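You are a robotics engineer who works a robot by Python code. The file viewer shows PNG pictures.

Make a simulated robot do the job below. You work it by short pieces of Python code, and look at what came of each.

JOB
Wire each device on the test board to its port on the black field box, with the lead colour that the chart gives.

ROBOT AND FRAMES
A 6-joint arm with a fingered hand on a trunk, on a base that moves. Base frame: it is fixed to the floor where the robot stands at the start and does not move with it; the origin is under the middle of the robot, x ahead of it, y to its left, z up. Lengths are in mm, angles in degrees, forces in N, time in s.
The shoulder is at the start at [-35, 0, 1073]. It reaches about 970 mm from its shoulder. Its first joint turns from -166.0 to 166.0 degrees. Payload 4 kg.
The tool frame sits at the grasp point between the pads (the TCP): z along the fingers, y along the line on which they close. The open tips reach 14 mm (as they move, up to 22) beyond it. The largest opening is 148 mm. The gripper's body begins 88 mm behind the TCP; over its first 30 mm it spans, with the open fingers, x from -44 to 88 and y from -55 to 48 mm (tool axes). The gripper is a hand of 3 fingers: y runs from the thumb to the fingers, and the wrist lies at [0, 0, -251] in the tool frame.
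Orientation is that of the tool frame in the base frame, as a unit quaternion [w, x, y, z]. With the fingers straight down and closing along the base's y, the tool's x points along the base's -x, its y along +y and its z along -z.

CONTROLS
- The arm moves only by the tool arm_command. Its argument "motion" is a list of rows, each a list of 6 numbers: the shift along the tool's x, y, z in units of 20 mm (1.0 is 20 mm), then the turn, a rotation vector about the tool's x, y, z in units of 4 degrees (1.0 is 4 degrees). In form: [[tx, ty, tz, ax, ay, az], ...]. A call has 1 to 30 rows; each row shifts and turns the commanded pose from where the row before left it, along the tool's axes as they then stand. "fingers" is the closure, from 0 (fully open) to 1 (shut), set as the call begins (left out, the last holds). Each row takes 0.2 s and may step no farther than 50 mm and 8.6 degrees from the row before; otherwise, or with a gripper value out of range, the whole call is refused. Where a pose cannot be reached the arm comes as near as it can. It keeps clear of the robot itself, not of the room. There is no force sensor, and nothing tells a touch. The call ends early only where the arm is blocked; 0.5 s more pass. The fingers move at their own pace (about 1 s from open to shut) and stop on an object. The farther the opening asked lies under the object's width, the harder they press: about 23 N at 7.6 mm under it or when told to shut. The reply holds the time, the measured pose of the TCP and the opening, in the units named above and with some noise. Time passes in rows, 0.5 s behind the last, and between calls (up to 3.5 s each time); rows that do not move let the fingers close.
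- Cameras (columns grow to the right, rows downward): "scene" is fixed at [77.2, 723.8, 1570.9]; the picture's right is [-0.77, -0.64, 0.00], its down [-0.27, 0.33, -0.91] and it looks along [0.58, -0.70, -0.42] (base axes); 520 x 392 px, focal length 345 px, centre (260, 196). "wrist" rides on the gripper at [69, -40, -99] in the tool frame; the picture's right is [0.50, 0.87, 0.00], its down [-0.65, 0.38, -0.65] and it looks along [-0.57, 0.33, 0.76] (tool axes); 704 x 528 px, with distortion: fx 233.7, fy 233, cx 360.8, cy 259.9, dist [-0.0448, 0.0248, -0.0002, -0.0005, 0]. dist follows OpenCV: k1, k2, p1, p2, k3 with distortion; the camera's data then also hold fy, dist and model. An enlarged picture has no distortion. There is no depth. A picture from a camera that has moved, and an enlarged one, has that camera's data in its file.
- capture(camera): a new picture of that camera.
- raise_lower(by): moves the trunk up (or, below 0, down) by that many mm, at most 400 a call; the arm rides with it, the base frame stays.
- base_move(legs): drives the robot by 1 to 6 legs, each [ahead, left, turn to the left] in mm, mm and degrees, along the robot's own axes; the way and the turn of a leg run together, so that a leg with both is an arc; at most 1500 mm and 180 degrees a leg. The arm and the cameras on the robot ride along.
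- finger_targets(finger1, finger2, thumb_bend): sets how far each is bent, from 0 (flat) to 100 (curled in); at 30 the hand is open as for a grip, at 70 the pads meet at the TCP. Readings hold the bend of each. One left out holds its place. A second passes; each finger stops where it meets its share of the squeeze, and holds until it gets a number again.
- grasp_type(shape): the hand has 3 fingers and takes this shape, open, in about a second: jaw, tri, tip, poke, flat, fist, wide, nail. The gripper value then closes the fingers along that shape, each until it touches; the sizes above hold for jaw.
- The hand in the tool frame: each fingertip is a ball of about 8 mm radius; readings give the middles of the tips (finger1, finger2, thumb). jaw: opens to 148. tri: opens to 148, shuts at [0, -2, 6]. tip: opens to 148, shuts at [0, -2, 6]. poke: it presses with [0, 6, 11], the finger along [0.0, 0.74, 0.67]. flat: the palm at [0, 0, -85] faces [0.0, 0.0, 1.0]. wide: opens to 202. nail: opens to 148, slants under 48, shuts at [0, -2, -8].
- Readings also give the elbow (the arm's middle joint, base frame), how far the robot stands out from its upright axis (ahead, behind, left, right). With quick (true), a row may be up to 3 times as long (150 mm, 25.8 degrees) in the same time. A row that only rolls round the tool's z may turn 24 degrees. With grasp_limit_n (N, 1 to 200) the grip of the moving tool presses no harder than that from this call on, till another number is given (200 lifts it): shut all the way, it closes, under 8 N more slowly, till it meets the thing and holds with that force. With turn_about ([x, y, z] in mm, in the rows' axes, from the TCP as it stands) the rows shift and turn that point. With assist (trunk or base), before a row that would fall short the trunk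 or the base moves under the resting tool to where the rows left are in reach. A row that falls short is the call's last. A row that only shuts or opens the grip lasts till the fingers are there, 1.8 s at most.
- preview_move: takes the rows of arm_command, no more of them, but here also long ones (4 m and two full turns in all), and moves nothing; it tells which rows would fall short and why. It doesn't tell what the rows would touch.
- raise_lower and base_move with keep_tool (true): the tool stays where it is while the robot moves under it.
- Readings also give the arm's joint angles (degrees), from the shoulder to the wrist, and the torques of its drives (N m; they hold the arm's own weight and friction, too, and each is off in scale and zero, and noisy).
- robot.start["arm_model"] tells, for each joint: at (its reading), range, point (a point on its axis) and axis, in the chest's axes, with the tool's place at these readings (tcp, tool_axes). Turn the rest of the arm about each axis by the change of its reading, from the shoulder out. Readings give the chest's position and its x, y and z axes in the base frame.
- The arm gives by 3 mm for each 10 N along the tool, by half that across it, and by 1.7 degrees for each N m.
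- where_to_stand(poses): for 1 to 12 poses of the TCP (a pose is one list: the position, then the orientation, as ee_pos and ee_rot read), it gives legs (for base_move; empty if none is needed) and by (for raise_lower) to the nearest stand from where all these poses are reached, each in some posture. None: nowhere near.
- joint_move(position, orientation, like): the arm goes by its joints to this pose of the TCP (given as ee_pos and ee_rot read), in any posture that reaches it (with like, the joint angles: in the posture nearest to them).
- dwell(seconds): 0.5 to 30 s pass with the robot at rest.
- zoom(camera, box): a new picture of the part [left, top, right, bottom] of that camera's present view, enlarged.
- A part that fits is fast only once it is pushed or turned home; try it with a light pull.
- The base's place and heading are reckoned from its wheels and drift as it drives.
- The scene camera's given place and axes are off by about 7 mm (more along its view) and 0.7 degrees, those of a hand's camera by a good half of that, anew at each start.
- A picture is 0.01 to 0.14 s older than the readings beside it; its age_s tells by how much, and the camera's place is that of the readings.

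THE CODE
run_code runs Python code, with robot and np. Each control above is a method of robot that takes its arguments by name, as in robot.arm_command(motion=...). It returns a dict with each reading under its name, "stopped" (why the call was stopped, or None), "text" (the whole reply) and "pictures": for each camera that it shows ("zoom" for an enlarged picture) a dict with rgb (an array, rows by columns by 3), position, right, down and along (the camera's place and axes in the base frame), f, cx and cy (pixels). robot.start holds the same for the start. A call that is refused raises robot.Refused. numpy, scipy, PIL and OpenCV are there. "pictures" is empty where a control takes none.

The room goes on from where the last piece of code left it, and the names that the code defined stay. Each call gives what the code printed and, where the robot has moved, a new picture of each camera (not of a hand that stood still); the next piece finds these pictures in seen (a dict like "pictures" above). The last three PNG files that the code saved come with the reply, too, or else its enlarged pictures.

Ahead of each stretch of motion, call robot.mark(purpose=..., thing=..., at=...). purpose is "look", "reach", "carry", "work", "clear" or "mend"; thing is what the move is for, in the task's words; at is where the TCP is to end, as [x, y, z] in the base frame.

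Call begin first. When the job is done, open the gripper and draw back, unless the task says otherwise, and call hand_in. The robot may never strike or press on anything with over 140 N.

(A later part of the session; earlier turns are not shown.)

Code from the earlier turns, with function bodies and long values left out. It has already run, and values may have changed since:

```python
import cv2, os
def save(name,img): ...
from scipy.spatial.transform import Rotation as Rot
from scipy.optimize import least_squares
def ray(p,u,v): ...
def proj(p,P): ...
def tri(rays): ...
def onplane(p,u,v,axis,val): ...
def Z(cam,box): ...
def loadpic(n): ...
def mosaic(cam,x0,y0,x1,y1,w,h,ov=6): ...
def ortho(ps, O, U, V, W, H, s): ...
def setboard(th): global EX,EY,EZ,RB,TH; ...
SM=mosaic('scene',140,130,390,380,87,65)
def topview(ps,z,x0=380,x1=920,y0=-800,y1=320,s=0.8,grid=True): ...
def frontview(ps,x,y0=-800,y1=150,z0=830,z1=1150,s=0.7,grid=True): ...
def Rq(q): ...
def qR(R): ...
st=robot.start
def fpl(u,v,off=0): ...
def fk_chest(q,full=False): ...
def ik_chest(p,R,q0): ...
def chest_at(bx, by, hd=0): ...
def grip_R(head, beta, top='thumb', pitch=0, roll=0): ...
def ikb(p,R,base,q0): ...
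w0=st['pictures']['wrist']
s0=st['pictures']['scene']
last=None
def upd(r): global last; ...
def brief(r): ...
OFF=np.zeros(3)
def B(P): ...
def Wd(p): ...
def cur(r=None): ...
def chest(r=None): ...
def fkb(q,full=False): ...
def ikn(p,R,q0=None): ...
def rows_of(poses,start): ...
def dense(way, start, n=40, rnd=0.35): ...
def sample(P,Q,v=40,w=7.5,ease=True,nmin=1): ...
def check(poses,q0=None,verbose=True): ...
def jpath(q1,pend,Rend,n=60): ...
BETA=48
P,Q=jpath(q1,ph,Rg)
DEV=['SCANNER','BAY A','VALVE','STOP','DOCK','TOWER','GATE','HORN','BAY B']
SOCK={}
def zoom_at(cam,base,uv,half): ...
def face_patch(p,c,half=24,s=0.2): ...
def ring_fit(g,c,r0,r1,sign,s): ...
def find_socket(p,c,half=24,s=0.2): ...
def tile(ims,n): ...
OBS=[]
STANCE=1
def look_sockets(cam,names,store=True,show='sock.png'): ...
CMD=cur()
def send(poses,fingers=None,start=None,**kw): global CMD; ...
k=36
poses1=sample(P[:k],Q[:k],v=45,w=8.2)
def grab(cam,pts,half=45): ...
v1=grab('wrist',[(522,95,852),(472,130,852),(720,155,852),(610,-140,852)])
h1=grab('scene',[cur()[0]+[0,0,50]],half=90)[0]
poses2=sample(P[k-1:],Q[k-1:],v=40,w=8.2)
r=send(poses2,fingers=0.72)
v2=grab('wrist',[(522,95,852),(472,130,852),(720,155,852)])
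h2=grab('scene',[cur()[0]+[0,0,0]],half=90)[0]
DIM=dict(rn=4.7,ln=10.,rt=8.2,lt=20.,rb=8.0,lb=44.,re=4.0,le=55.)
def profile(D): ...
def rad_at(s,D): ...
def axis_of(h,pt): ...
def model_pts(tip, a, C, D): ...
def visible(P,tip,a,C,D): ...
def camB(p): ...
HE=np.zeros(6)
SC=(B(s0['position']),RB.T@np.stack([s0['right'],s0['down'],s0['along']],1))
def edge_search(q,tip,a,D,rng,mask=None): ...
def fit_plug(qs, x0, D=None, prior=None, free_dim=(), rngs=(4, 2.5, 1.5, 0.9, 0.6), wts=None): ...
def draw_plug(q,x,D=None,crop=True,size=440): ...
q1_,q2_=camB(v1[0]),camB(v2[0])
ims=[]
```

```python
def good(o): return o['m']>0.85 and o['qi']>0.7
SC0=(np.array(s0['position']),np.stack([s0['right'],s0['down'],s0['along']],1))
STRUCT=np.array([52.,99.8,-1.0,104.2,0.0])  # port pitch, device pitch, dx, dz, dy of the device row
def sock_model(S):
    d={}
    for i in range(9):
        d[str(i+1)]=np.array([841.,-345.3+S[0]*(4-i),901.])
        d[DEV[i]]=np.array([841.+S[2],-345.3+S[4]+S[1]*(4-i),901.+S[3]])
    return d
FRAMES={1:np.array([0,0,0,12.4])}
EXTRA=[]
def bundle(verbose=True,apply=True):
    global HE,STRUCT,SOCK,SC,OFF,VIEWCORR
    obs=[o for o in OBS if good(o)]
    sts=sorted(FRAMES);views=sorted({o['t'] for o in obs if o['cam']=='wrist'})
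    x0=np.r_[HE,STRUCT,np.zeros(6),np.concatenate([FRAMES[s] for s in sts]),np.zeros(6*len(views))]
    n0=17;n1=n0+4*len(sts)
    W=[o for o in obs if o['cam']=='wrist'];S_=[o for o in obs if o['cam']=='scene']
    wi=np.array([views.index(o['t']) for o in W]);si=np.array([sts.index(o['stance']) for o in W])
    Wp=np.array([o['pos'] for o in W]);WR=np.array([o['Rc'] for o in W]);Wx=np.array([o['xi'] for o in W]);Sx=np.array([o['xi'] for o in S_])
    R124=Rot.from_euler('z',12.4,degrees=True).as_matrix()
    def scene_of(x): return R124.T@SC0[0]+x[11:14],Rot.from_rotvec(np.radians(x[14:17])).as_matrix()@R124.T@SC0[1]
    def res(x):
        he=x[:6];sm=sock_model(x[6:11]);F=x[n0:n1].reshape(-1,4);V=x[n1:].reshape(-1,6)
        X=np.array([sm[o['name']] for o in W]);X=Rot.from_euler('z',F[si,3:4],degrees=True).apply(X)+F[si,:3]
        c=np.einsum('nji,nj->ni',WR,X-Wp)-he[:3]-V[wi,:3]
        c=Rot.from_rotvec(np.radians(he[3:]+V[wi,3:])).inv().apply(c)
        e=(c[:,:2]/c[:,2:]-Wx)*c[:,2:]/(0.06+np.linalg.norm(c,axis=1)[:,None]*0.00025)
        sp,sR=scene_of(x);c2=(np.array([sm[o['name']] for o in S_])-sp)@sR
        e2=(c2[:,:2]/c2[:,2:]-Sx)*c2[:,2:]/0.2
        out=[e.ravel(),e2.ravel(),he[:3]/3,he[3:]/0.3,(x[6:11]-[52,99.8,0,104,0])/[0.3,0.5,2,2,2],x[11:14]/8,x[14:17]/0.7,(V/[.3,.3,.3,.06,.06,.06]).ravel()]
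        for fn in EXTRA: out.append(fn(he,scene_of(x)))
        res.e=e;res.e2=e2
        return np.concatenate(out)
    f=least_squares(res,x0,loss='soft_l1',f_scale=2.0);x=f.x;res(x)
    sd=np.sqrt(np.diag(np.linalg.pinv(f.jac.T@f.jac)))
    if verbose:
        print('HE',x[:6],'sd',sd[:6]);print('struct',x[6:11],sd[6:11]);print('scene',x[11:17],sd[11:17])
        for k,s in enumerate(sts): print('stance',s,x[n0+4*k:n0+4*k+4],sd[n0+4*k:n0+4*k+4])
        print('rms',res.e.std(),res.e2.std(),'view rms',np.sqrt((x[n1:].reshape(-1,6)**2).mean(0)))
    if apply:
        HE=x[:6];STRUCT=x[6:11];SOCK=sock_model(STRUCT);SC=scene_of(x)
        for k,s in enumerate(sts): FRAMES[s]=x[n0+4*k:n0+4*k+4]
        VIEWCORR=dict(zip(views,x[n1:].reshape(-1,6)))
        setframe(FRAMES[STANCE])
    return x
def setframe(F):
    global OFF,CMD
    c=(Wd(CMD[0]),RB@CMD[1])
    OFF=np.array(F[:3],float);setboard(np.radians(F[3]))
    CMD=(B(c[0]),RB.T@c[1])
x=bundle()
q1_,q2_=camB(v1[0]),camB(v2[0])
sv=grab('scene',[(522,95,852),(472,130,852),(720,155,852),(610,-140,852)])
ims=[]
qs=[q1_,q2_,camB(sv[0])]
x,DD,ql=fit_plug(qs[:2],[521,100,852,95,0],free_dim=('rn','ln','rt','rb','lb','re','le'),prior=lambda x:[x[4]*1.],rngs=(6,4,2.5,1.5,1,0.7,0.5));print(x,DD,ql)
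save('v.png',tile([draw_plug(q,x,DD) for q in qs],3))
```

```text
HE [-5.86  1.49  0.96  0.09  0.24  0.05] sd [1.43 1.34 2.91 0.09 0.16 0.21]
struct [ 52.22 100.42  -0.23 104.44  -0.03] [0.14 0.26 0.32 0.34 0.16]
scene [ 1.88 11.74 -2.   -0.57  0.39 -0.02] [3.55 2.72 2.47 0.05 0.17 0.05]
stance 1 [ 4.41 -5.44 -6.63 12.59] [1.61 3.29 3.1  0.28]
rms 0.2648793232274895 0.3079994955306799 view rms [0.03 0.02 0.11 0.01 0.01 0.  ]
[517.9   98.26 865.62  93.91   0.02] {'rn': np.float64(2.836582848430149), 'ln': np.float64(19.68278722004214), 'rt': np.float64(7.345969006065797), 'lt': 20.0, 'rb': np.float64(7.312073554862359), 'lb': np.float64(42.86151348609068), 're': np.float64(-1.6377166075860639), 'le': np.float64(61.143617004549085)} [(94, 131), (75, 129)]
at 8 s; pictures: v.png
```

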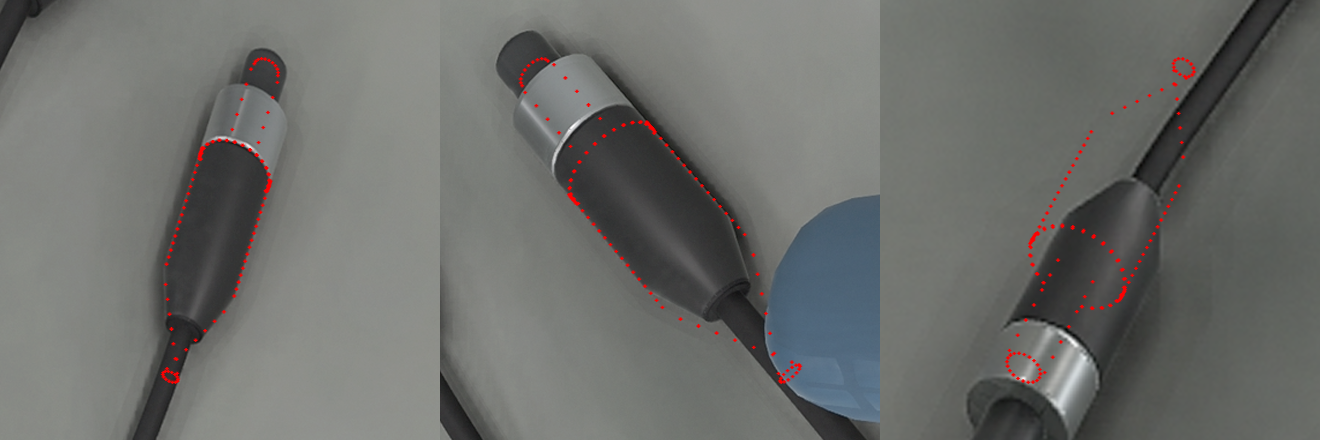

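```python
Xr,e=tri([ray(q1_,328,372),ray(q2_,456,386)]);print(Xr,e)
Xt,e=tri([ray(q1_,395,152),ray(q2_,279,174)]);print(Xt,e,np.linalg.norm(Xt-Xr))
print(proj(qs[2],[Xr,Xt]))
a0=(Xt-Xr)/np.linalg.norm(Xt-Xr)
x0=np.r_[Xt-20*a0,np.degrees(np.arctan2(a0[1],a0[0])),0]
x,DD,ql=fit_plug(qs[:2],x0,prior=lambda x:[x[4]*1.],rngs=(2.5,1.5,1));print(x,ql)
x,DD,ql=fit_plug(qs[:2],x,free_dim=('rn','ln','rt','lt','rb','lb','re','le'),prior=lambda x:np.r_[x[4]*1.,(x[5:]-[4.7,10,8.2,20,8,44,4,55])*0.1],rngs=(2.5,2,1.5,1.5,1,0.7,0.5));print(x,{k:round(float(v),2) for k,v in DD.items()},ql)
save('v.png',tile([draw_plug(q,x,DD) for q in qs],3))
```

```text
[519.87  69.34 864.13] [1.8, 1.8]
[516.34 120.73 864.3 ] [1.0, 1.0] 51.51511562028515
[[290.19 129.66]
 [245.46 213.52]]
[517.03 102.94 863.63  94.78   0.19] [(56, 127), (44, 127)]
[517.56 102.77 865.52  93.91   0.01] {'rn': 4.17, 'ln': 9.73, 'rt': 7.41, 'lt': 20.68, 'rb': 7.35, 'lb': 45.79, 're': 3.89, 'le': 55.94} [(79, 127), (109, 127)]
at 8 s; pictures: v.png
```

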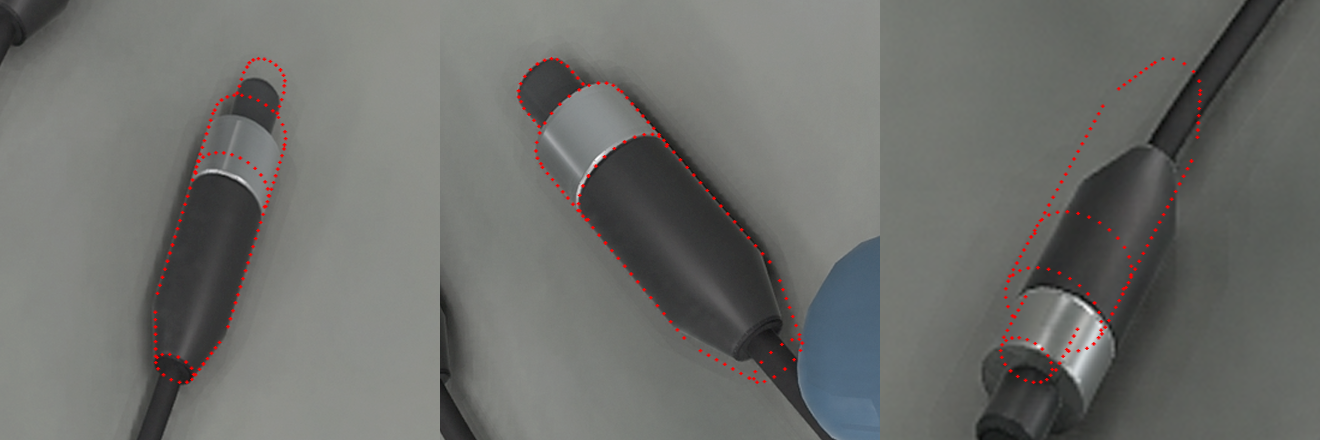

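```python
D0=dict(rn=4.3,ln=9.7,rt=7.6,lt=20.5,rb=7.5,lb=43.,re=4.0,le=53.)
x2,DD,ql=fit_plug([q2_],x,D=D0,free_dim=('rn','ln','rt','lt','lb','re','le'),prior=lambda x:np.r_[x[4]*1.,(x[5:]-[4.3,9.7,7.6,20.5,43,4,53])*0.05],rngs=(2,1.5,1.5,1,0.7,0.5));print(x2,{k:round(float(v),2) for k,v in DD.items()},ql)
ims=[draw_plug(q2_,x2,DD)]
def init_from(q,uv_tip,uv_rear,z):
    t=onplane(q,*uv_tip,2,z);r_=onplane(q,*uv_rear,2,z);a=(t-r_)/np.linalg.norm(t-r_)
    print('len',np.linalg.norm(t-r_))
    return np.r_[(t+r_)/2+a*6.5,np.degrees(np.arctan2(a[1],a[0])),0]
x1,DD1,ql=fit_plug([q1_],init_from(q1_,(395,150),(328,371),860),D=DD,prior=lambda x:[x[4]*1.],rngs=(2.5,2,1.5,1,0.7,0.5));print(x1,ql)
ims.append(draw_plug(q1_,x1,DD))
xs=x1.copy();xs[2]=857
xs,_,ql=fit_plug([qs[2]],xs,D=DD,prior=lambda x:[x[4]*1.,(x[2]-857)*.3],rngs=(8,6,4,2.5,2,1.5,1,0.7));print(xs,ql)
ims.append(draw_plug(qs[2],xs,DD))
save('v.png',tile(ims,3))
```

```text
[516.28 104.64 862.84  93.74   0.  ] {'rn': 4.28, 'ln': 9.74, 'rt': 7.44, 'lt': 20.95, 'rb': 7.5, 'lb': 43.21, 're': 3.78, 'le': 52.76} [(120, 127)]
len 53.26176376164158
[518.17 102.37 860.87  93.91   0.13] [(113, 127)]
[517.09 109.53 857.32  94.4   -0.18] [(104, 143)]
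at 8 s; pictures: v.png
```

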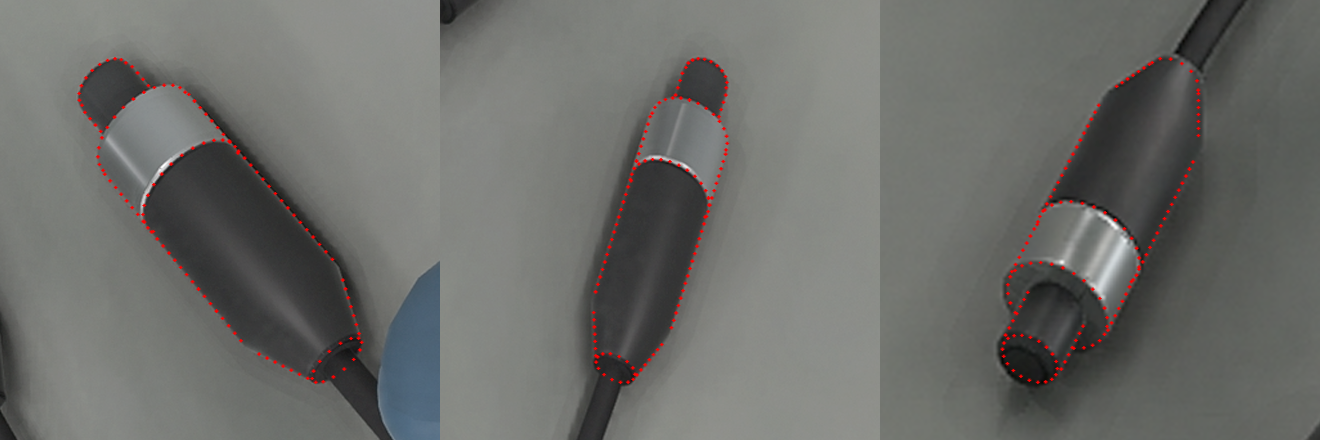

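```python
DIM={k:float(v) for k,v in DD.items()}
ZP=861.
SMc=[dict(camB(dict(p,cam='scene'))) for p in SM]
def orthoB(qs,O,U,V,W,H,s):
    jj,ii=np.meshgrid(np.arange(W),np.arange(H))
    P=(np.array(O)[None]+jj.reshape(-1,1)*s*np.array(U)[None]+ii.reshape(-1,1)*s*np.array(V)[None])
    out=np.zeros((H,W,3),np.uint8);best=np.zeros((H,W))
    for p in qs:
        h,w=p['rgb'].shape[:2]
        uv=proj(p,P).reshape(H,W,2).astype(np.float32)
        front=((P-p['position'])@p['along']).reshape(H,W)>10
        m=np.minimum(np.minimum(uv[...,0],w-1-uv[...,0]),np.minimum(uv[...,1],h-1-uv[...,1]))*front
        k=m>best
        if k.any():
            im=cv2.remap(p['rgb'],uv[...,0],uv[...,1],cv2.INTER_CUBIC);out[k]=im[k];best[k]=m[k]
    return out
def topB(qs,z=None,x0=380,x1=880,y0=-900,y1=280,s=0.8,st_=50):
    z=ZP if z is None else z
    W=int((y1-y0)/s);H=int((x1-x0)/s)
    im=orthoB(qs,[x1,y1,z],[0,-1,0],[-1,0,0],W,H,s)
    im=(255*(im/255.)**0.8).astype(np.uint8)
    for y in range(int(np.ceil(y0/st_))*st_,int(y1)+1,st_):
        j=int(round((y1-y)/s)); cv2.line(im,(j,0),(j,8),(255,0,0),1); cv2.putText(im,str(y),(j-14,20),0,0.38,(255,255,0),1)
        for x in range(int(np.ceil(x0/st_))*st_,int(x1)+1,st_): cv2.circle(im,(j,int(round((x1-x)/s))),1,(255,0,0),-1)
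    for x in range(int(np.ceil(x0/st_))*st_,int(x1)+1,st_):
        i=int(round((x1-x)/s)); cv2.line(im,(0,i),(8,i),(255,0,0),1); cv2.putText(im,str(x),(10,i+4),0,0.38,(255,255,0),1)
    return im
def px2b(j,i,x1=880,y1=280,s=0.8): return np.array([x1-i*s,y1-j*s])
save('top.png',topB(SMc))
```

```text
at 8 s; pictures: top.png
```

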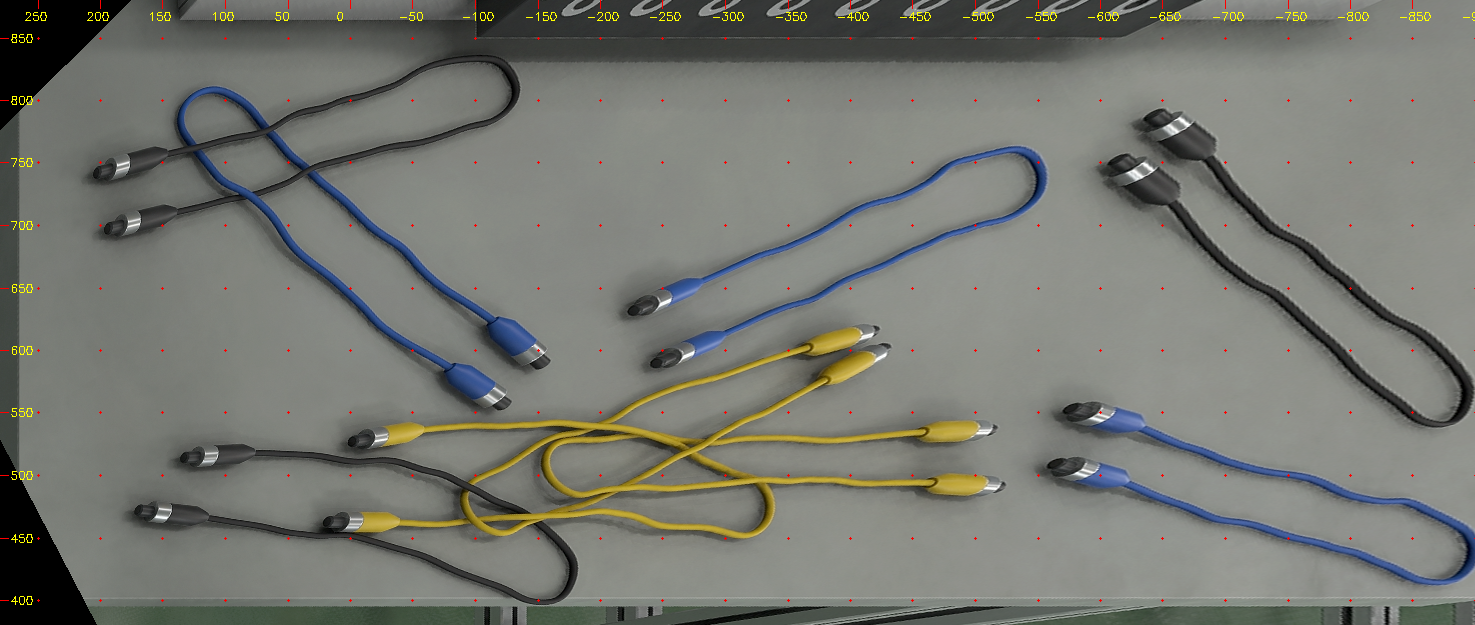

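```python
init={'K1a':((100,173),(167,154)),'K1b':((111,229),(177,212)),'K2a':((187,458),(255,452)),'K2b':((141,511),(208,518)),
'B1a':((545,365),(494,320)),'B1b':((507,406),(450,367)),'B2a':((636,309),(700,283)),'B2b':((660,361),(723,335)),
'B3a':((1075,409),(1141,427)),'B3b':((1060,465),(1126,482)),'K3a':((1153,116),(1208,156)),'K3b':((1117,161),(1173,203)),
'Y1a':((356,441),(423,429)),'Y1b':((332,522),(399,523)),'Y2a':((873,330),(808,349)),'Y2b':((884,349),(824,380)),'Y3a':((990,429),(923,433)),'Y3b':((998,486),(931,483))}
def x_from(tip,rear,z=None):
    tip=np.array(tip,float);rear=np.array(rear,float);a=(tip-rear)/np.linalg.norm(tip-rear);c=(tip+rear)/2+a*6.4
    return np.array([c[0],c[1],ZP if z is None else z,np.degrees(np.arctan2(a[1],a[0])),0])
def best_pic(qs,X):
    def m(q):
        uv=proj(q,X);h,w=q['rgb'].shape[:2];return min(uv[0],w-uv[0],uv[1],h-uv[1])
    return max(qs,key=m)
PL={};ims=[];POBS=[]
def add_pobs(name,p,x,cam):
    q=camB(p);Rc=np.stack([q['right'],q['down'],q['along']],1);c=Rc.T@(x[:3]-6*axis_of(x[3],x[4])-q['position'])
    POBS.append(dict(name=name,cam=cam,c=c,pos=np.array(p['position']),Rc=np.stack([p['right'],p['down'],p['along']],1),stance=p.get('stance',STANCE),t=p.get('t')))
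base=robot.capture(camera='scene')['pictures']['scene']
for n,(t,r_) in init.items():
    x=x_from(px2b(*t),px2b(*r_));p=best_pic(SMc,x[:3]);uv=proj(p,x[:3])
    pz=zoom_at('scene',base,proj(camB(dict(base,cam='scene')),x[:3]),40);pz['cam']='scene'
    cands=[camB(pz),p]
    best=None
    for q in cands:
        xx,_,ql=fit_plug([q],x,prior=lambda x:[x[4]*3.,(x[2]-ZP)*3],rngs=(3,2.5,2,1.5,1))
        if best is None or ql[0][0]>best[1][0][0]: best=(xx,ql,q)
    xx,ql,q=best;PL[n]=xx;print(n,xx,ql);ims.append(draw_plug(q,xx,size=240));add_pobs(n,dict(q,cam='scene'),xx,'scene')
save('v.png',tile(ims,6))
```

```text
K1a [747.43 183.12 861.01 105.38  -0.02] [(86, 143)]
K1b [702.28 174.18 861.01 103.91  -0.04] [(100, 143)]
K2a [515.61 112.67 861.    94.33  -0.02] [(92, 143)]
K2b [470.11 149.4  861.    84.05  -0.02] [(96, 143)]
B1a [ 601.46 -139.31  861.01 -131.69    0.03] [(97, 131)]
B1b [ 567.17 -107.24  861.01 -125.11    0.04] [(95, 131)]
B2a [ 640.22 -245.75  861.01  113.54   -0.05] [(97, 143)]
B2b [ 598.19 -263.9   861.01  113.53   -0.06] [(90, 143)]
B3a [ 548.18 -596.74  861.01   73.77   -0.04] [(106, 143)]
B3b [ 504.06 -584.09  861.01   73.73   -0.03] [(110, 143)]
K3a [ 776.59 -658.27  861.01   51.04   -0.03] [(114, 145)]
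K3b [ 740.66 -629.64  861.     51.31   -0.02] [(104, 145)]
Y1a [530.44 -22.06 861.01  99.37  -0.05] [(93, 143)]
Y1b [462.55  -2.12 861.01  89.82  -0.03] [(92, 143)]
Y2a [ 610.34 -397.48  861.    -73.98    0.02] [(88, 121)]
Y2b [ 592.15 -408.19  861.    -60.83    0.03] [(96, 121)]
Y3a [ 535.28 -490.13  861.    -88.65    0.04] [(89, 121)]
Y3b [ 491.75 -497.2   861.    -93.93    0.05] [(91, 121)]
at 8 s; pictures: v.png
```

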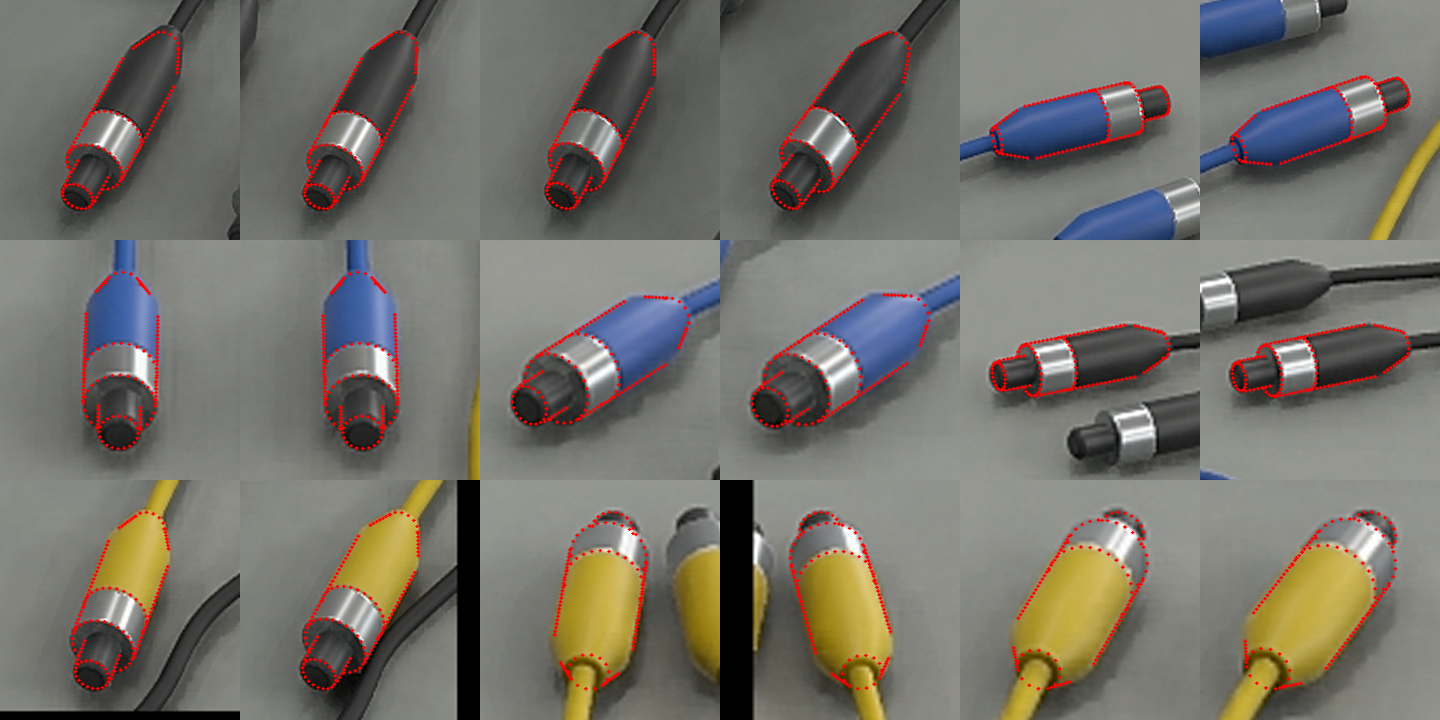

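```python
def coarse(q,x,span=10,step=1.5,dh=(0,)):
    # slide the model over the table and take the best edge score
    g=cv2.GaussianBlur(np.sqrt(q['rgb'].astype(np.float32)+8)*16,(0,0),max(1,0.45*q['f']/((x[:3]-q['position'])@q['along'])))
    gx=cv2.Sobel(g,cv2.CV_32F,1,0);gy=cv2.Sobel(g,cv2.CV_32F,0,1);best=(-1,x)
    for h in dh:
        a=axis_of(x[3]+h,x[4]);tip=x[:3]+20*a;P,T,K=model_pts(tip,a,q['position'],DIM);v=visible(P,tip,a,q['position'],DIM);P,T=P[v],T[v]
        uv=proj(q,P);t2=proj(q,P+0.1*T)-uv;t2/=np.linalg.norm(t2,axis=1)[:,None]+1e-9;n=np.stack([-t2[:,1],t2[:,0]],1)
        ds=np.array([[i,j,0] for i in np.arange(-span,span+.01,step) for j in np.arange(-span,span+.01,step)])
        U=proj(q,(P[None]+ds[:,None]).reshape(-1,3)).reshape(len(ds),-1,2).astype(np.float32)
        e=cv2.remap(gx,U[...,0],U[...,1],cv2.INTER_LINEAR)*n[None,:,0:1]+cv2.remap(gy,U[...,0],U[...,1],cv2.INTER_LINEAR)*n[None,:,1:2]
        s=np.sqrt(np.linalg.norm(e,axis=2)).sum(1);k=s.argmax()
        if s[k]>best[0]: best=(s[k],x+np.r_[ds[k],h,0])
    return best[1]
ims=[]
v2+=grab('wrist',[PL['B1b'][:3],PL['Y1b'][:3]])
for p,n,t in [(v1[0],'K2a',5.1),(v1[1],'K2b',5.1),(v1[2],'K1a',5.1),(v1[2],'K1b',5.1),(v1[3],'B1a',5.1),(v1[3],'B1b',5.1),(v2[0],'K2a',7.8),(v2[0],'K2b',7.8),(v2[4],'Y1b',7.8),(v2[3],'B1b',7.8)]:
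    p['t']=t;q=camB(p);x=coarse(q,PL[n],span=14,step=1.2)
    xx,_,ql=fit_plug([q],x,prior=lambda x:[x[4]*2.,(x[2]-ZP)*0.05],rngs=(2,1.5,1,0.7,0.5));print(n,t,xx,ql,xx-PL[n]);ims.append(draw_plug(q,xx,size=280))
    if ql[0][0]>70: add_pobs(n,p,xx,'wrist')
save('v.png',tile(ims,5))
```

```text
K2a 5.1 [518.16 102.2  861.14  93.85   0.04] [(114, 127)] [  2.55 -10.47   0.14  -0.48   0.06]
K2b 5.1 [473.03 138.4  861.63  83.6    0.03] [(118, 127)] [  2.92 -11.     0.62  -0.44   0.05]
K1a 5.1 [749.14 175.16 858.81 106.12  -0.05] [(115, 129)] [ 1.71 -7.97 -2.2   0.74 -0.02]
K1b 5.1 [701.27 161.62 863.4  103.78   0.02] [(123, 129)] [ -1.   -12.57   2.39  -0.13   0.06]
B1a 5.1 [ 601.9  -146.71  864.54 -130.89    0.  ] [(124, 130)] [ 0.44 -7.39  3.53  0.8  -0.03]
B1b 5.1 [ 568.38 -115.17  863.87 -124.57    0.  ] [(122, 130)] [ 1.21 -7.93  2.86  0.54 -0.04]
K2a 7.8 [516.32 104.6  862.92  93.75   0.  ] [(120, 127)] [ 0.71 -8.07  1.91 -0.58  0.03]
K2b 7.8 [472.35 139.92 863.9   83.51  -0.  ] [(88, 127)] [ 2.23 -9.48  2.9  -0.54  0.02]
Y1b 7.8 [465.2   -7.58 863.75  89.61  -0.  ] [(124, 128)] [ 2.65 -5.46  2.74 -0.21  0.03]
B1b 7.8 [ 566.66 -109.46  863.87 -124.42    0.  ] [(117, 127)] [-0.51 -2.22  2.86  0.69 -0.04]
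at 8 s; pictures: v.png
```

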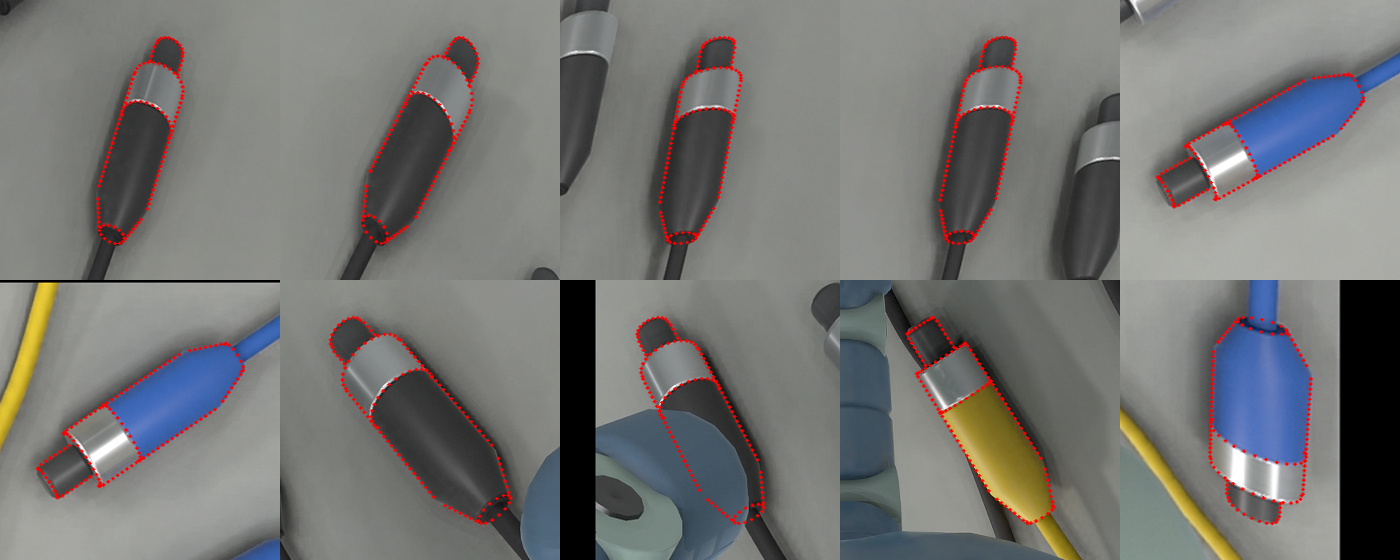

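```python
STRUCT=np.array([52.,100.,0.,104.,0.]);SOCK=sock_model(STRUCT)
LSC=0.0;SCP=np.zeros(6)
def bundle(verbose=True,apply=True,hesd=(3,0.3)):
    global HE,SC,VIEWCORR,ZP,LSC,SCP,LM
    obs=[o for o in OBS if good(o)]
    PW=[o for o in POBS if o['cam']=='wrist'];names=sorted({o['name'] for o in PW});PS=[o for o in POBS if o['cam']=='scene' and o['name'] in names]
    sts=sorted(FRAMES);views=sorted({o['t'] for o in obs+PW if o['cam']=='wrist'})
    x0=np.r_[HE,SCP,ZP,LSC,np.concatenate([FRAMES[s] for s in sts]),np.concatenate([PL[n][:2] for n in names]),np.zeros(6*len(views))]
    n0=14;n1=n0+4*len(sts);n2=n1+2*len(names)
    W=[o for o in obs if o['cam']=='wrist'];S_=[o for o in obs if o['cam']=='scene'];nW=len(W)
    A=W+PW
    wi=np.array([views.index(o['t']) for o in A]);si=np.array([sts.index(o['stance']) for o in A])
    Wp=np.array([o['pos'] for o in A]);WR=np.array([o['Rc'] for o in A]);Wx=np.array([o['xi'] for o in W]+[o['c'][:2]/o['c'][2] for o in PW]);Sx=np.array([o['xi'] for o in S_]+[o['c'][:2]/o['c'][2] for o in PS])
    dep=np.array([o['c'][2] for o in PW])
    R124=Rot.from_euler('z',12.4,degrees=True).as_matrix()
    def scene_of(x): return R124.T@SC0[0]+x[6:9],Rot.from_rotvec(np.radians(x[9:12])).as_matrix()@R124.T@SC0[1]
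    def res(x):
        he=x[:6];F=x[n0:n1].reshape(-1,4);V=x[n2:].reshape(-1,6);L={n:np.r_[x[n1+2*i:n1+2*i+2],x[12]] for i,n in enumerate(names)}
        X=np.array([SOCK[o['name']] for o in W]+[L[o['name']] for o in PW]);X=Rot.from_euler('z',F[si,3:4],degrees=True).apply(X)+F[si,:3]
        c=np.einsum('nji,nj->ni',WR,X-Wp)-he[:3]-V[wi,:3]
        c=Rot.from_rotvec(np.radians(he[3:]+V[wi,3:])).inv().apply(c)
        sg=(0.06+np.linalg.norm(c,axis=1)[:,None]*0.00025);sg[nW:]*=1.5
        e=(c[:,:2]/c[:,2:]-Wx)*c[:,2:]/sg
        ed=(c[nW:,2]/(dep*(1+x[13]/100))-1)/0.006
        sp,sR=scene_of(x);c2=(np.array([SOCK[o['name']] for o in S_]+[L[o['name']] for o in PS])-sp)@sR
        e2=(c2[:,:2]/c2[:,2:]-Sx)*c2[:,2:]/0.2;e2[len(S_):]/=2
        res.e=e;res.e2=e2;res.ed=ed;res.L=L
        return np.concatenate([e.ravel(),e2.ravel(),ed,he[:3]/hesd[0],he[3:]/hesd[1],x[6:9]/8,x[9:12]/0.7,(V/[.3,.3,.3,.06,.06,.06]).ravel()])
    f=least_squares(res,x0,loss='soft_l1',f_scale=2.0);x=f.x;res(x)
    sd=np.sqrt(np.diag(np.linalg.pinv(f.jac.T@f.jac)))
    if verbose:
        print('HE',x[:6],'sd',sd[:6]);print('scene',x[6:12],sd[6:12]);print('ZP,scale%',x[12:14],sd[12:14])
        for k,s in enumerate(sts): print('stance',s,x[n0+4*k:n0+4*k+4],sd[n0+4*k:n0+4*k+4])
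        print('rms',res.e[:nW].std(),res.e[nW:].std(),res.e2.std(),res.ed.std(),'view rms',np.sqrt((x[n2:].reshape(-1,6)**2).mean(0)))
    if apply:
        HE=x[:6];SCP=x[6:12];SC=scene_of(x);ZP=x[12];LSC=x[13];LM=res.L
        for k,s in enumerate(sts): FRAMES[s]=x[n0+4*k:n0+4*k+4]
        VIEWCORR=dict(zip(views,x[n2:].reshape(-1,6)))
        setframe(FRAMES[STANCE])
    return x
x=bundle();print(LM)
```

```text
HE [-6.45  4.2  -5.73  0.12  0.24  0.14] sd [0.53 1.08 1.37 0.06 0.08 0.12]
scene [ 6.98  7.11 -3.73 -0.58  0.55 -0.04] [1.   0.36 0.92 0.02 0.05 0.02]
ZP,scale% [855.19   2.3 ] [0.29 0.27]
stance 1 [ 1.   -6.2   2.02 12.48] [0.32 1.34 1.44 0.13]
rms 0.40666221152995197 0.2103969129269034 0.35274064284292883 1.333756786615793 view rms [0.17 0.08 0.58 0.01 0.01 0.01]
{'B1a': array([ 610.01, -143.4 ,  855.19]), 'B1b': array([ 575.02, -110.75,  855.19]), 'K1a': array([754.07, 170.58, 855.19]), 'K1b': array([708.58, 160.93, 855.19]), 'K2a': array([520.42,  98.51, 855.19]), 'K2b': array([473.5 , 135.56, 855.19]), 'Y1b': array([466.75, -16.75, 855.19])}
at 8 s; pictures: none, as the robot has not moved
```

```python
def rescale():
    global DIM,LSC
    k=1+LSC/100;DIM={a:b*k for a,b in DIM.items()}
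    for o in POBS: o['c']=o['c']*k
    LSC=0.
rescale();print(DIM)
def toolB(p):
    # the tool pose that belongs to a wrist picture, from the camera's finer figures
    Rc=np.stack([p['right'],p['down'],p['along']],1);U,_,Vt=np.linalg.svd(Rc@CAMR.T);R=U@Vt
    return B(np.array(p['position'])-R@CAMP),RB.T@R
# nominal mount from several pictures
ws=[(w0,st)]
Rs=[];Ps=[]
for o in OBS:
    if o['cam']=='wrist':
        Rt=o['ee'][1];Rs.append(Rt.T@o['Rc']);Ps.append(Rt.T@(o['pos']-o['ee'][0]))
U,_,Vt=np.linalg.svd(np.mean(Rs,0));CAMR=U@Vt;CAMP=np.mean(Ps,0);print(CAMR.T.round(4).tolist(),CAMP,np.std(Ps,0))
ca,sa=np.cos(np.radians(30)),np.sin(np.radians(30))
print(np.degrees(np.arccos(CAMR[2,2])))
def camT(p):
    Rc=CAMR@Rot.from_rotvec(np.radians(HE[3:])).as_matrix();q=dict(p);q.update(position=CAMP+CAMR@HE[:3],right=Rc[:,0],down=Rc[:,1],along=Rc[:,2]);return q
fa=Z('wrist',[200,150,380,285]);fb=Z('wrist',[380,150,560,285])
ims=[]
for p,t in((fa,last['fingertips'][2]),(fb,last['fingertips'][0])):
    q=camT(p);im=p['rgb'].copy();t=np.array(t);u=proj(q,t);d=np.linalg.norm(t-q['position'])
    v=(t-q['position'])/d;e1=np.cross(v,[0,0,1]);e1/=np.linalg.norm(e1);e2=np.cross(v,e1)
    for an in np.linspace(0,6.28,30): cv2.circle(im,tuple(proj(q,t+8*(np.cos(an)*e1+np.sin(an)*e2)).astype(int)),1,(255,0,0),-1)
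    cv2.circle(im,tuple(u.astype(int)),3,(255,0,0),-1);ims.append(im)
save('v.png',tile(ims,2))
```

```text
{'rn': np.float64(4.3786276045807755), 'ln': np.float64(9.962885306651255), 'rt': np.float64(7.613736756626103), 'lt': np.float64(21.436220142863625), 'rb': np.float64(7.672270791972354), 'lb': np.float64(44.20333456359304), 're': np.float64(3.866109020797245), 'le': np.float64(53.976794527959306)}
[[0.5003, 0.8659, -0.0009], [-0.6552, 0.3779, -0.6541], [-0.566, 0.3279, 0.7564]] [ 69.76 -40.23 -99.33] [0.77 0.11 0.42]
40.85422570233683
at 8 s; pictures: v.png
```

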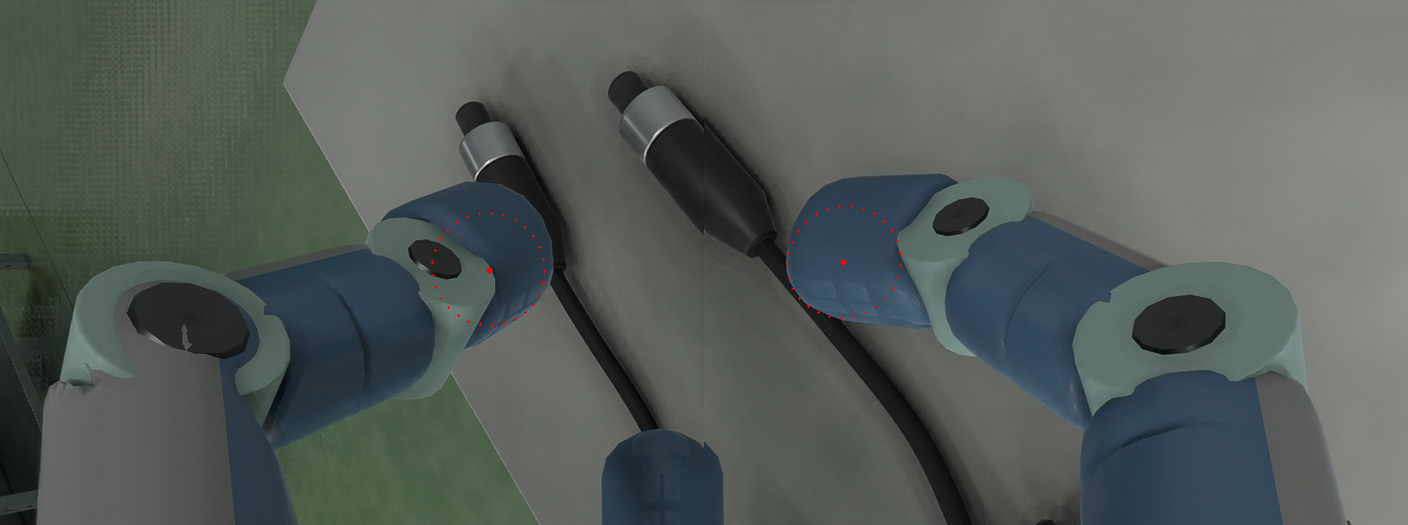

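```python
def fjoint(p,uv,az,off):
    q=camT(p);o,d=ray(q,*uv);az=np.radians(az);er=np.array([np.cos(az),np.sin(az),0]);en=np.cross(er,[0,0,1]);en*=np.sign(o@en)
    X=o+d*((off*en-o)@en)/(d@en);return np.array([X@er,X[2]])
for off in (8,10):
    print(off,'thumb',fjoint(fa,(188,316),-90,off+1),fjoint(fa,(435,259),-90,off),'f1',fjoint(fb,(475,324),30,off+1),fjoint(fb,(257,216),30,off))
q2_=camB(v2[0])
xk,_,ql=fit_plug([q2_],np.r_[LM['K2a']+6*axis_of(94,0),94,0],prior=lambda x:[x[4]*2.],rngs=(2,1.5,1,0.7,0.5));print(xk,ql)
print(cur()[0],toolB(v2[0])[0],CMD[0])
```

```text
8 thumb [ 57.5  -39.21] [ 38.2  -11.03] f1 [ 55.63 -39.44] [44.79 -6.46]
10 thumb [ 57.11 -41.53] [ 38.46 -14.27] f1 [ 54.99 -41.52] [44.49 -9.51]
[520.1  104.72 856.14  93.73  -0.  ] [(122, 127)]
[530.49  39.62 922.68] [529.05  39.45 922.88] [529.75  38.92 921.82]
at 8 s; pictures: none, as the robot has not moved
```

```python
CAMP=np.array([69.28,-40,-99.0])
PIN=np.array([0,9.05,6.0]);SP=39.
def wpic():
    p=robot.capture(camera='wrist')['pictures']['wrist'];p['cam']='wrist';return p
def tool_now(): return toolB(wpic())
def grasp_pose(x,beta=None,sp=None,dz=0,top='thumb'):
    beta=BETA if beta is None else beta;sp=SP if sp is None else sp
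    a=axis_of(x[3],x[4]);R=grip_R(x[3],beta,top,pitch=x[4])
    return x[:3]-(sp-20)*a-R@PIN+[0,0,dz],R
def go(way,v=40,w=7.5,fingers=None,rnd=0.35,chk=True,ease=True,**kw):
    P,Q=dense(way,CMD,rnd=rnd);poses=sample(P,Q,v=v,w=w,ease=ease)
    if chk:
        ok,Qs=check(poses,verbose=False)
        if not ok or np.abs(np.diff(Qs,axis=0)).max()>30:
            check(poses);raise Exception('path not ok')
    return send(poses,fingers=fingers,**kw)
pg,Rg=grasp_pose(xk,dz=6)
robot.mark(purpose='reach',thing='black lead, first plug',at=[float(v) for v in Wd(pg)])
r=go([(pg+[0,0,22]-8*axis_of(xk[3],0),Rg),(pg,Rg)],v=18,fingers=0.79)
print(r['fingertips'],r['joint torques'],tool_now()[0]-CMD[0])
v3=grab('wrist',[xk[:3]-6*axis_of(xk[3],0)],half=40)[0];s3_=grab('scene',[xk[:3]],half=40)[0]
q=camB(v3);xx,_,ql=fit_plug([q],xk,prior=lambda x:[x[4]*2.],rngs=(2,1.5,1,0.7,0.5));print(xx,ql)
save('v.png',tile([draw_plug(q,xx,crop=False),cv2.resize(s3_['rgb'],(696,525))],2))
```

```text
t 9.3 stop None B [521.76  87.64 874.48] err [0.52 0.29 1.6 ] [ 0.21 -0.05  0.28] w 31.8 bend [62.0, 62.0, 61.0] q [13.0, 29.6, 0.0, 115.6, 57.5, 61.0, 27.2]
[[19.7, 12.2, 6.3], [-19.3, 12.2, 6.2], [-0.6, -23.3, 6.4]] [0.46, -17.27, -0.58, -3.79, 0.39, 0.68, -0.04] [-0.17  0.84  2.23]
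[520.34 104.94 856.    93.91   0.  ] [(121, 127)]
at 9 s; pictures: scene, wrist, v.png
```

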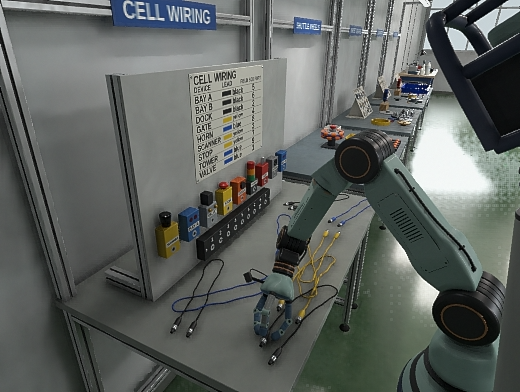

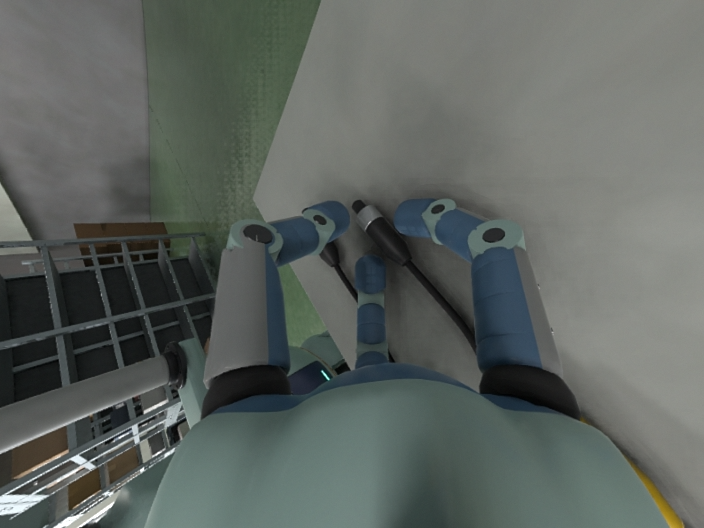

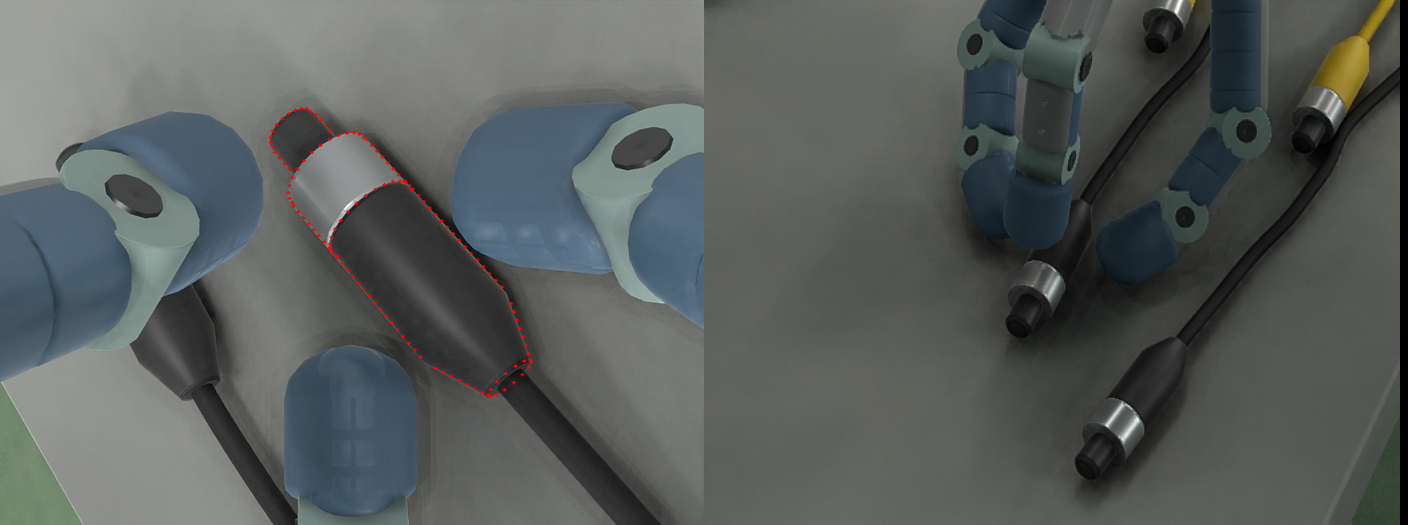

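```python
def ft(**kw):
    r=upd(robot.finger_targets(**kw));print('t',r['t'],'bend',r['bend'],'w',r['width'],'tips',r['fingertips'],r['stopped']);return r
pg2=CMD[0]+np.array([0.3,-0.5,-6.5])
r=go([(pg2,Rg)],v=4,ease=False)
tp,tR=tool_now();print(r['fingertips'],r['joint torques'],tp-CMD[0],[tp+tR@np.array(t) for t in r['fingertips']])
r=ft(finger1=70,finger2=70,thumb_bend=65)
tp,tR=tool_now();print(r['joint torques'],tp-CMD[0],[tp+tR@np.array(t) for t in r['fingertips']])
v3=grab('wrist',[xk[:3]-6*axis_of(xk[3],0)],half=40)[0];s3_=grab('scene',[xk[:3]],half=40)[0]
q=camB(v3);xx,_,ql=fit_plug([q],xk,prior=lambda x:[x[4]*.1],rngs=(2,1.5,1,0.7,0.5));print(xx,ql)
save('v.png',tile([draw_plug(q,xx,crop=False),cv2.resize(s3_['rgb'],(696,525))],2))
```

```text
t 10.0 stop None B [522.4   88.22 867.48] err [0.86 1.37 1.1 ] [0.16 0.   0.16] w 31.8 bend [62.0, 62.0, 61.0] q [13.1, 30.6, 0.0, 115.3, 57.8, 60.7, 26.5]
[[21.4, 10.2, 5.5], [-20.1, 9.9, 5.7], [-0.3, -24.3, 6.1]] [-0.12, -16.51, -0.64, -2.35, 0.02, 0.29, -0.02] [0.52 0.85 2.04] [array([543.58,  86.47, 857.14]), array([502.15,  84.05, 857.24]), array([520.37, 108.35, 882.53])]
t 11.2 bend [65.0, 65.0, 64.0] w 13.6 tips [[14.8, 6.6, 7.9], [-12.7, 6.7, 7.3], [-0.5, -17.5, 5.7]] None
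[-0.15, -17.44, -0.5, -3.32, 0.24, 0.63, 0.01] [0.91 1.36 1.6 ] [array([537.1 ,  90.72, 857.8 ]), array([509.69,  88.34, 858.14]), array([520.87, 104.05, 877.26])]
[520.21 105.53 854.81  93.19  -1.98] [(41, 127)]
at 11 s; pictures: scene, wrist, v.png
```

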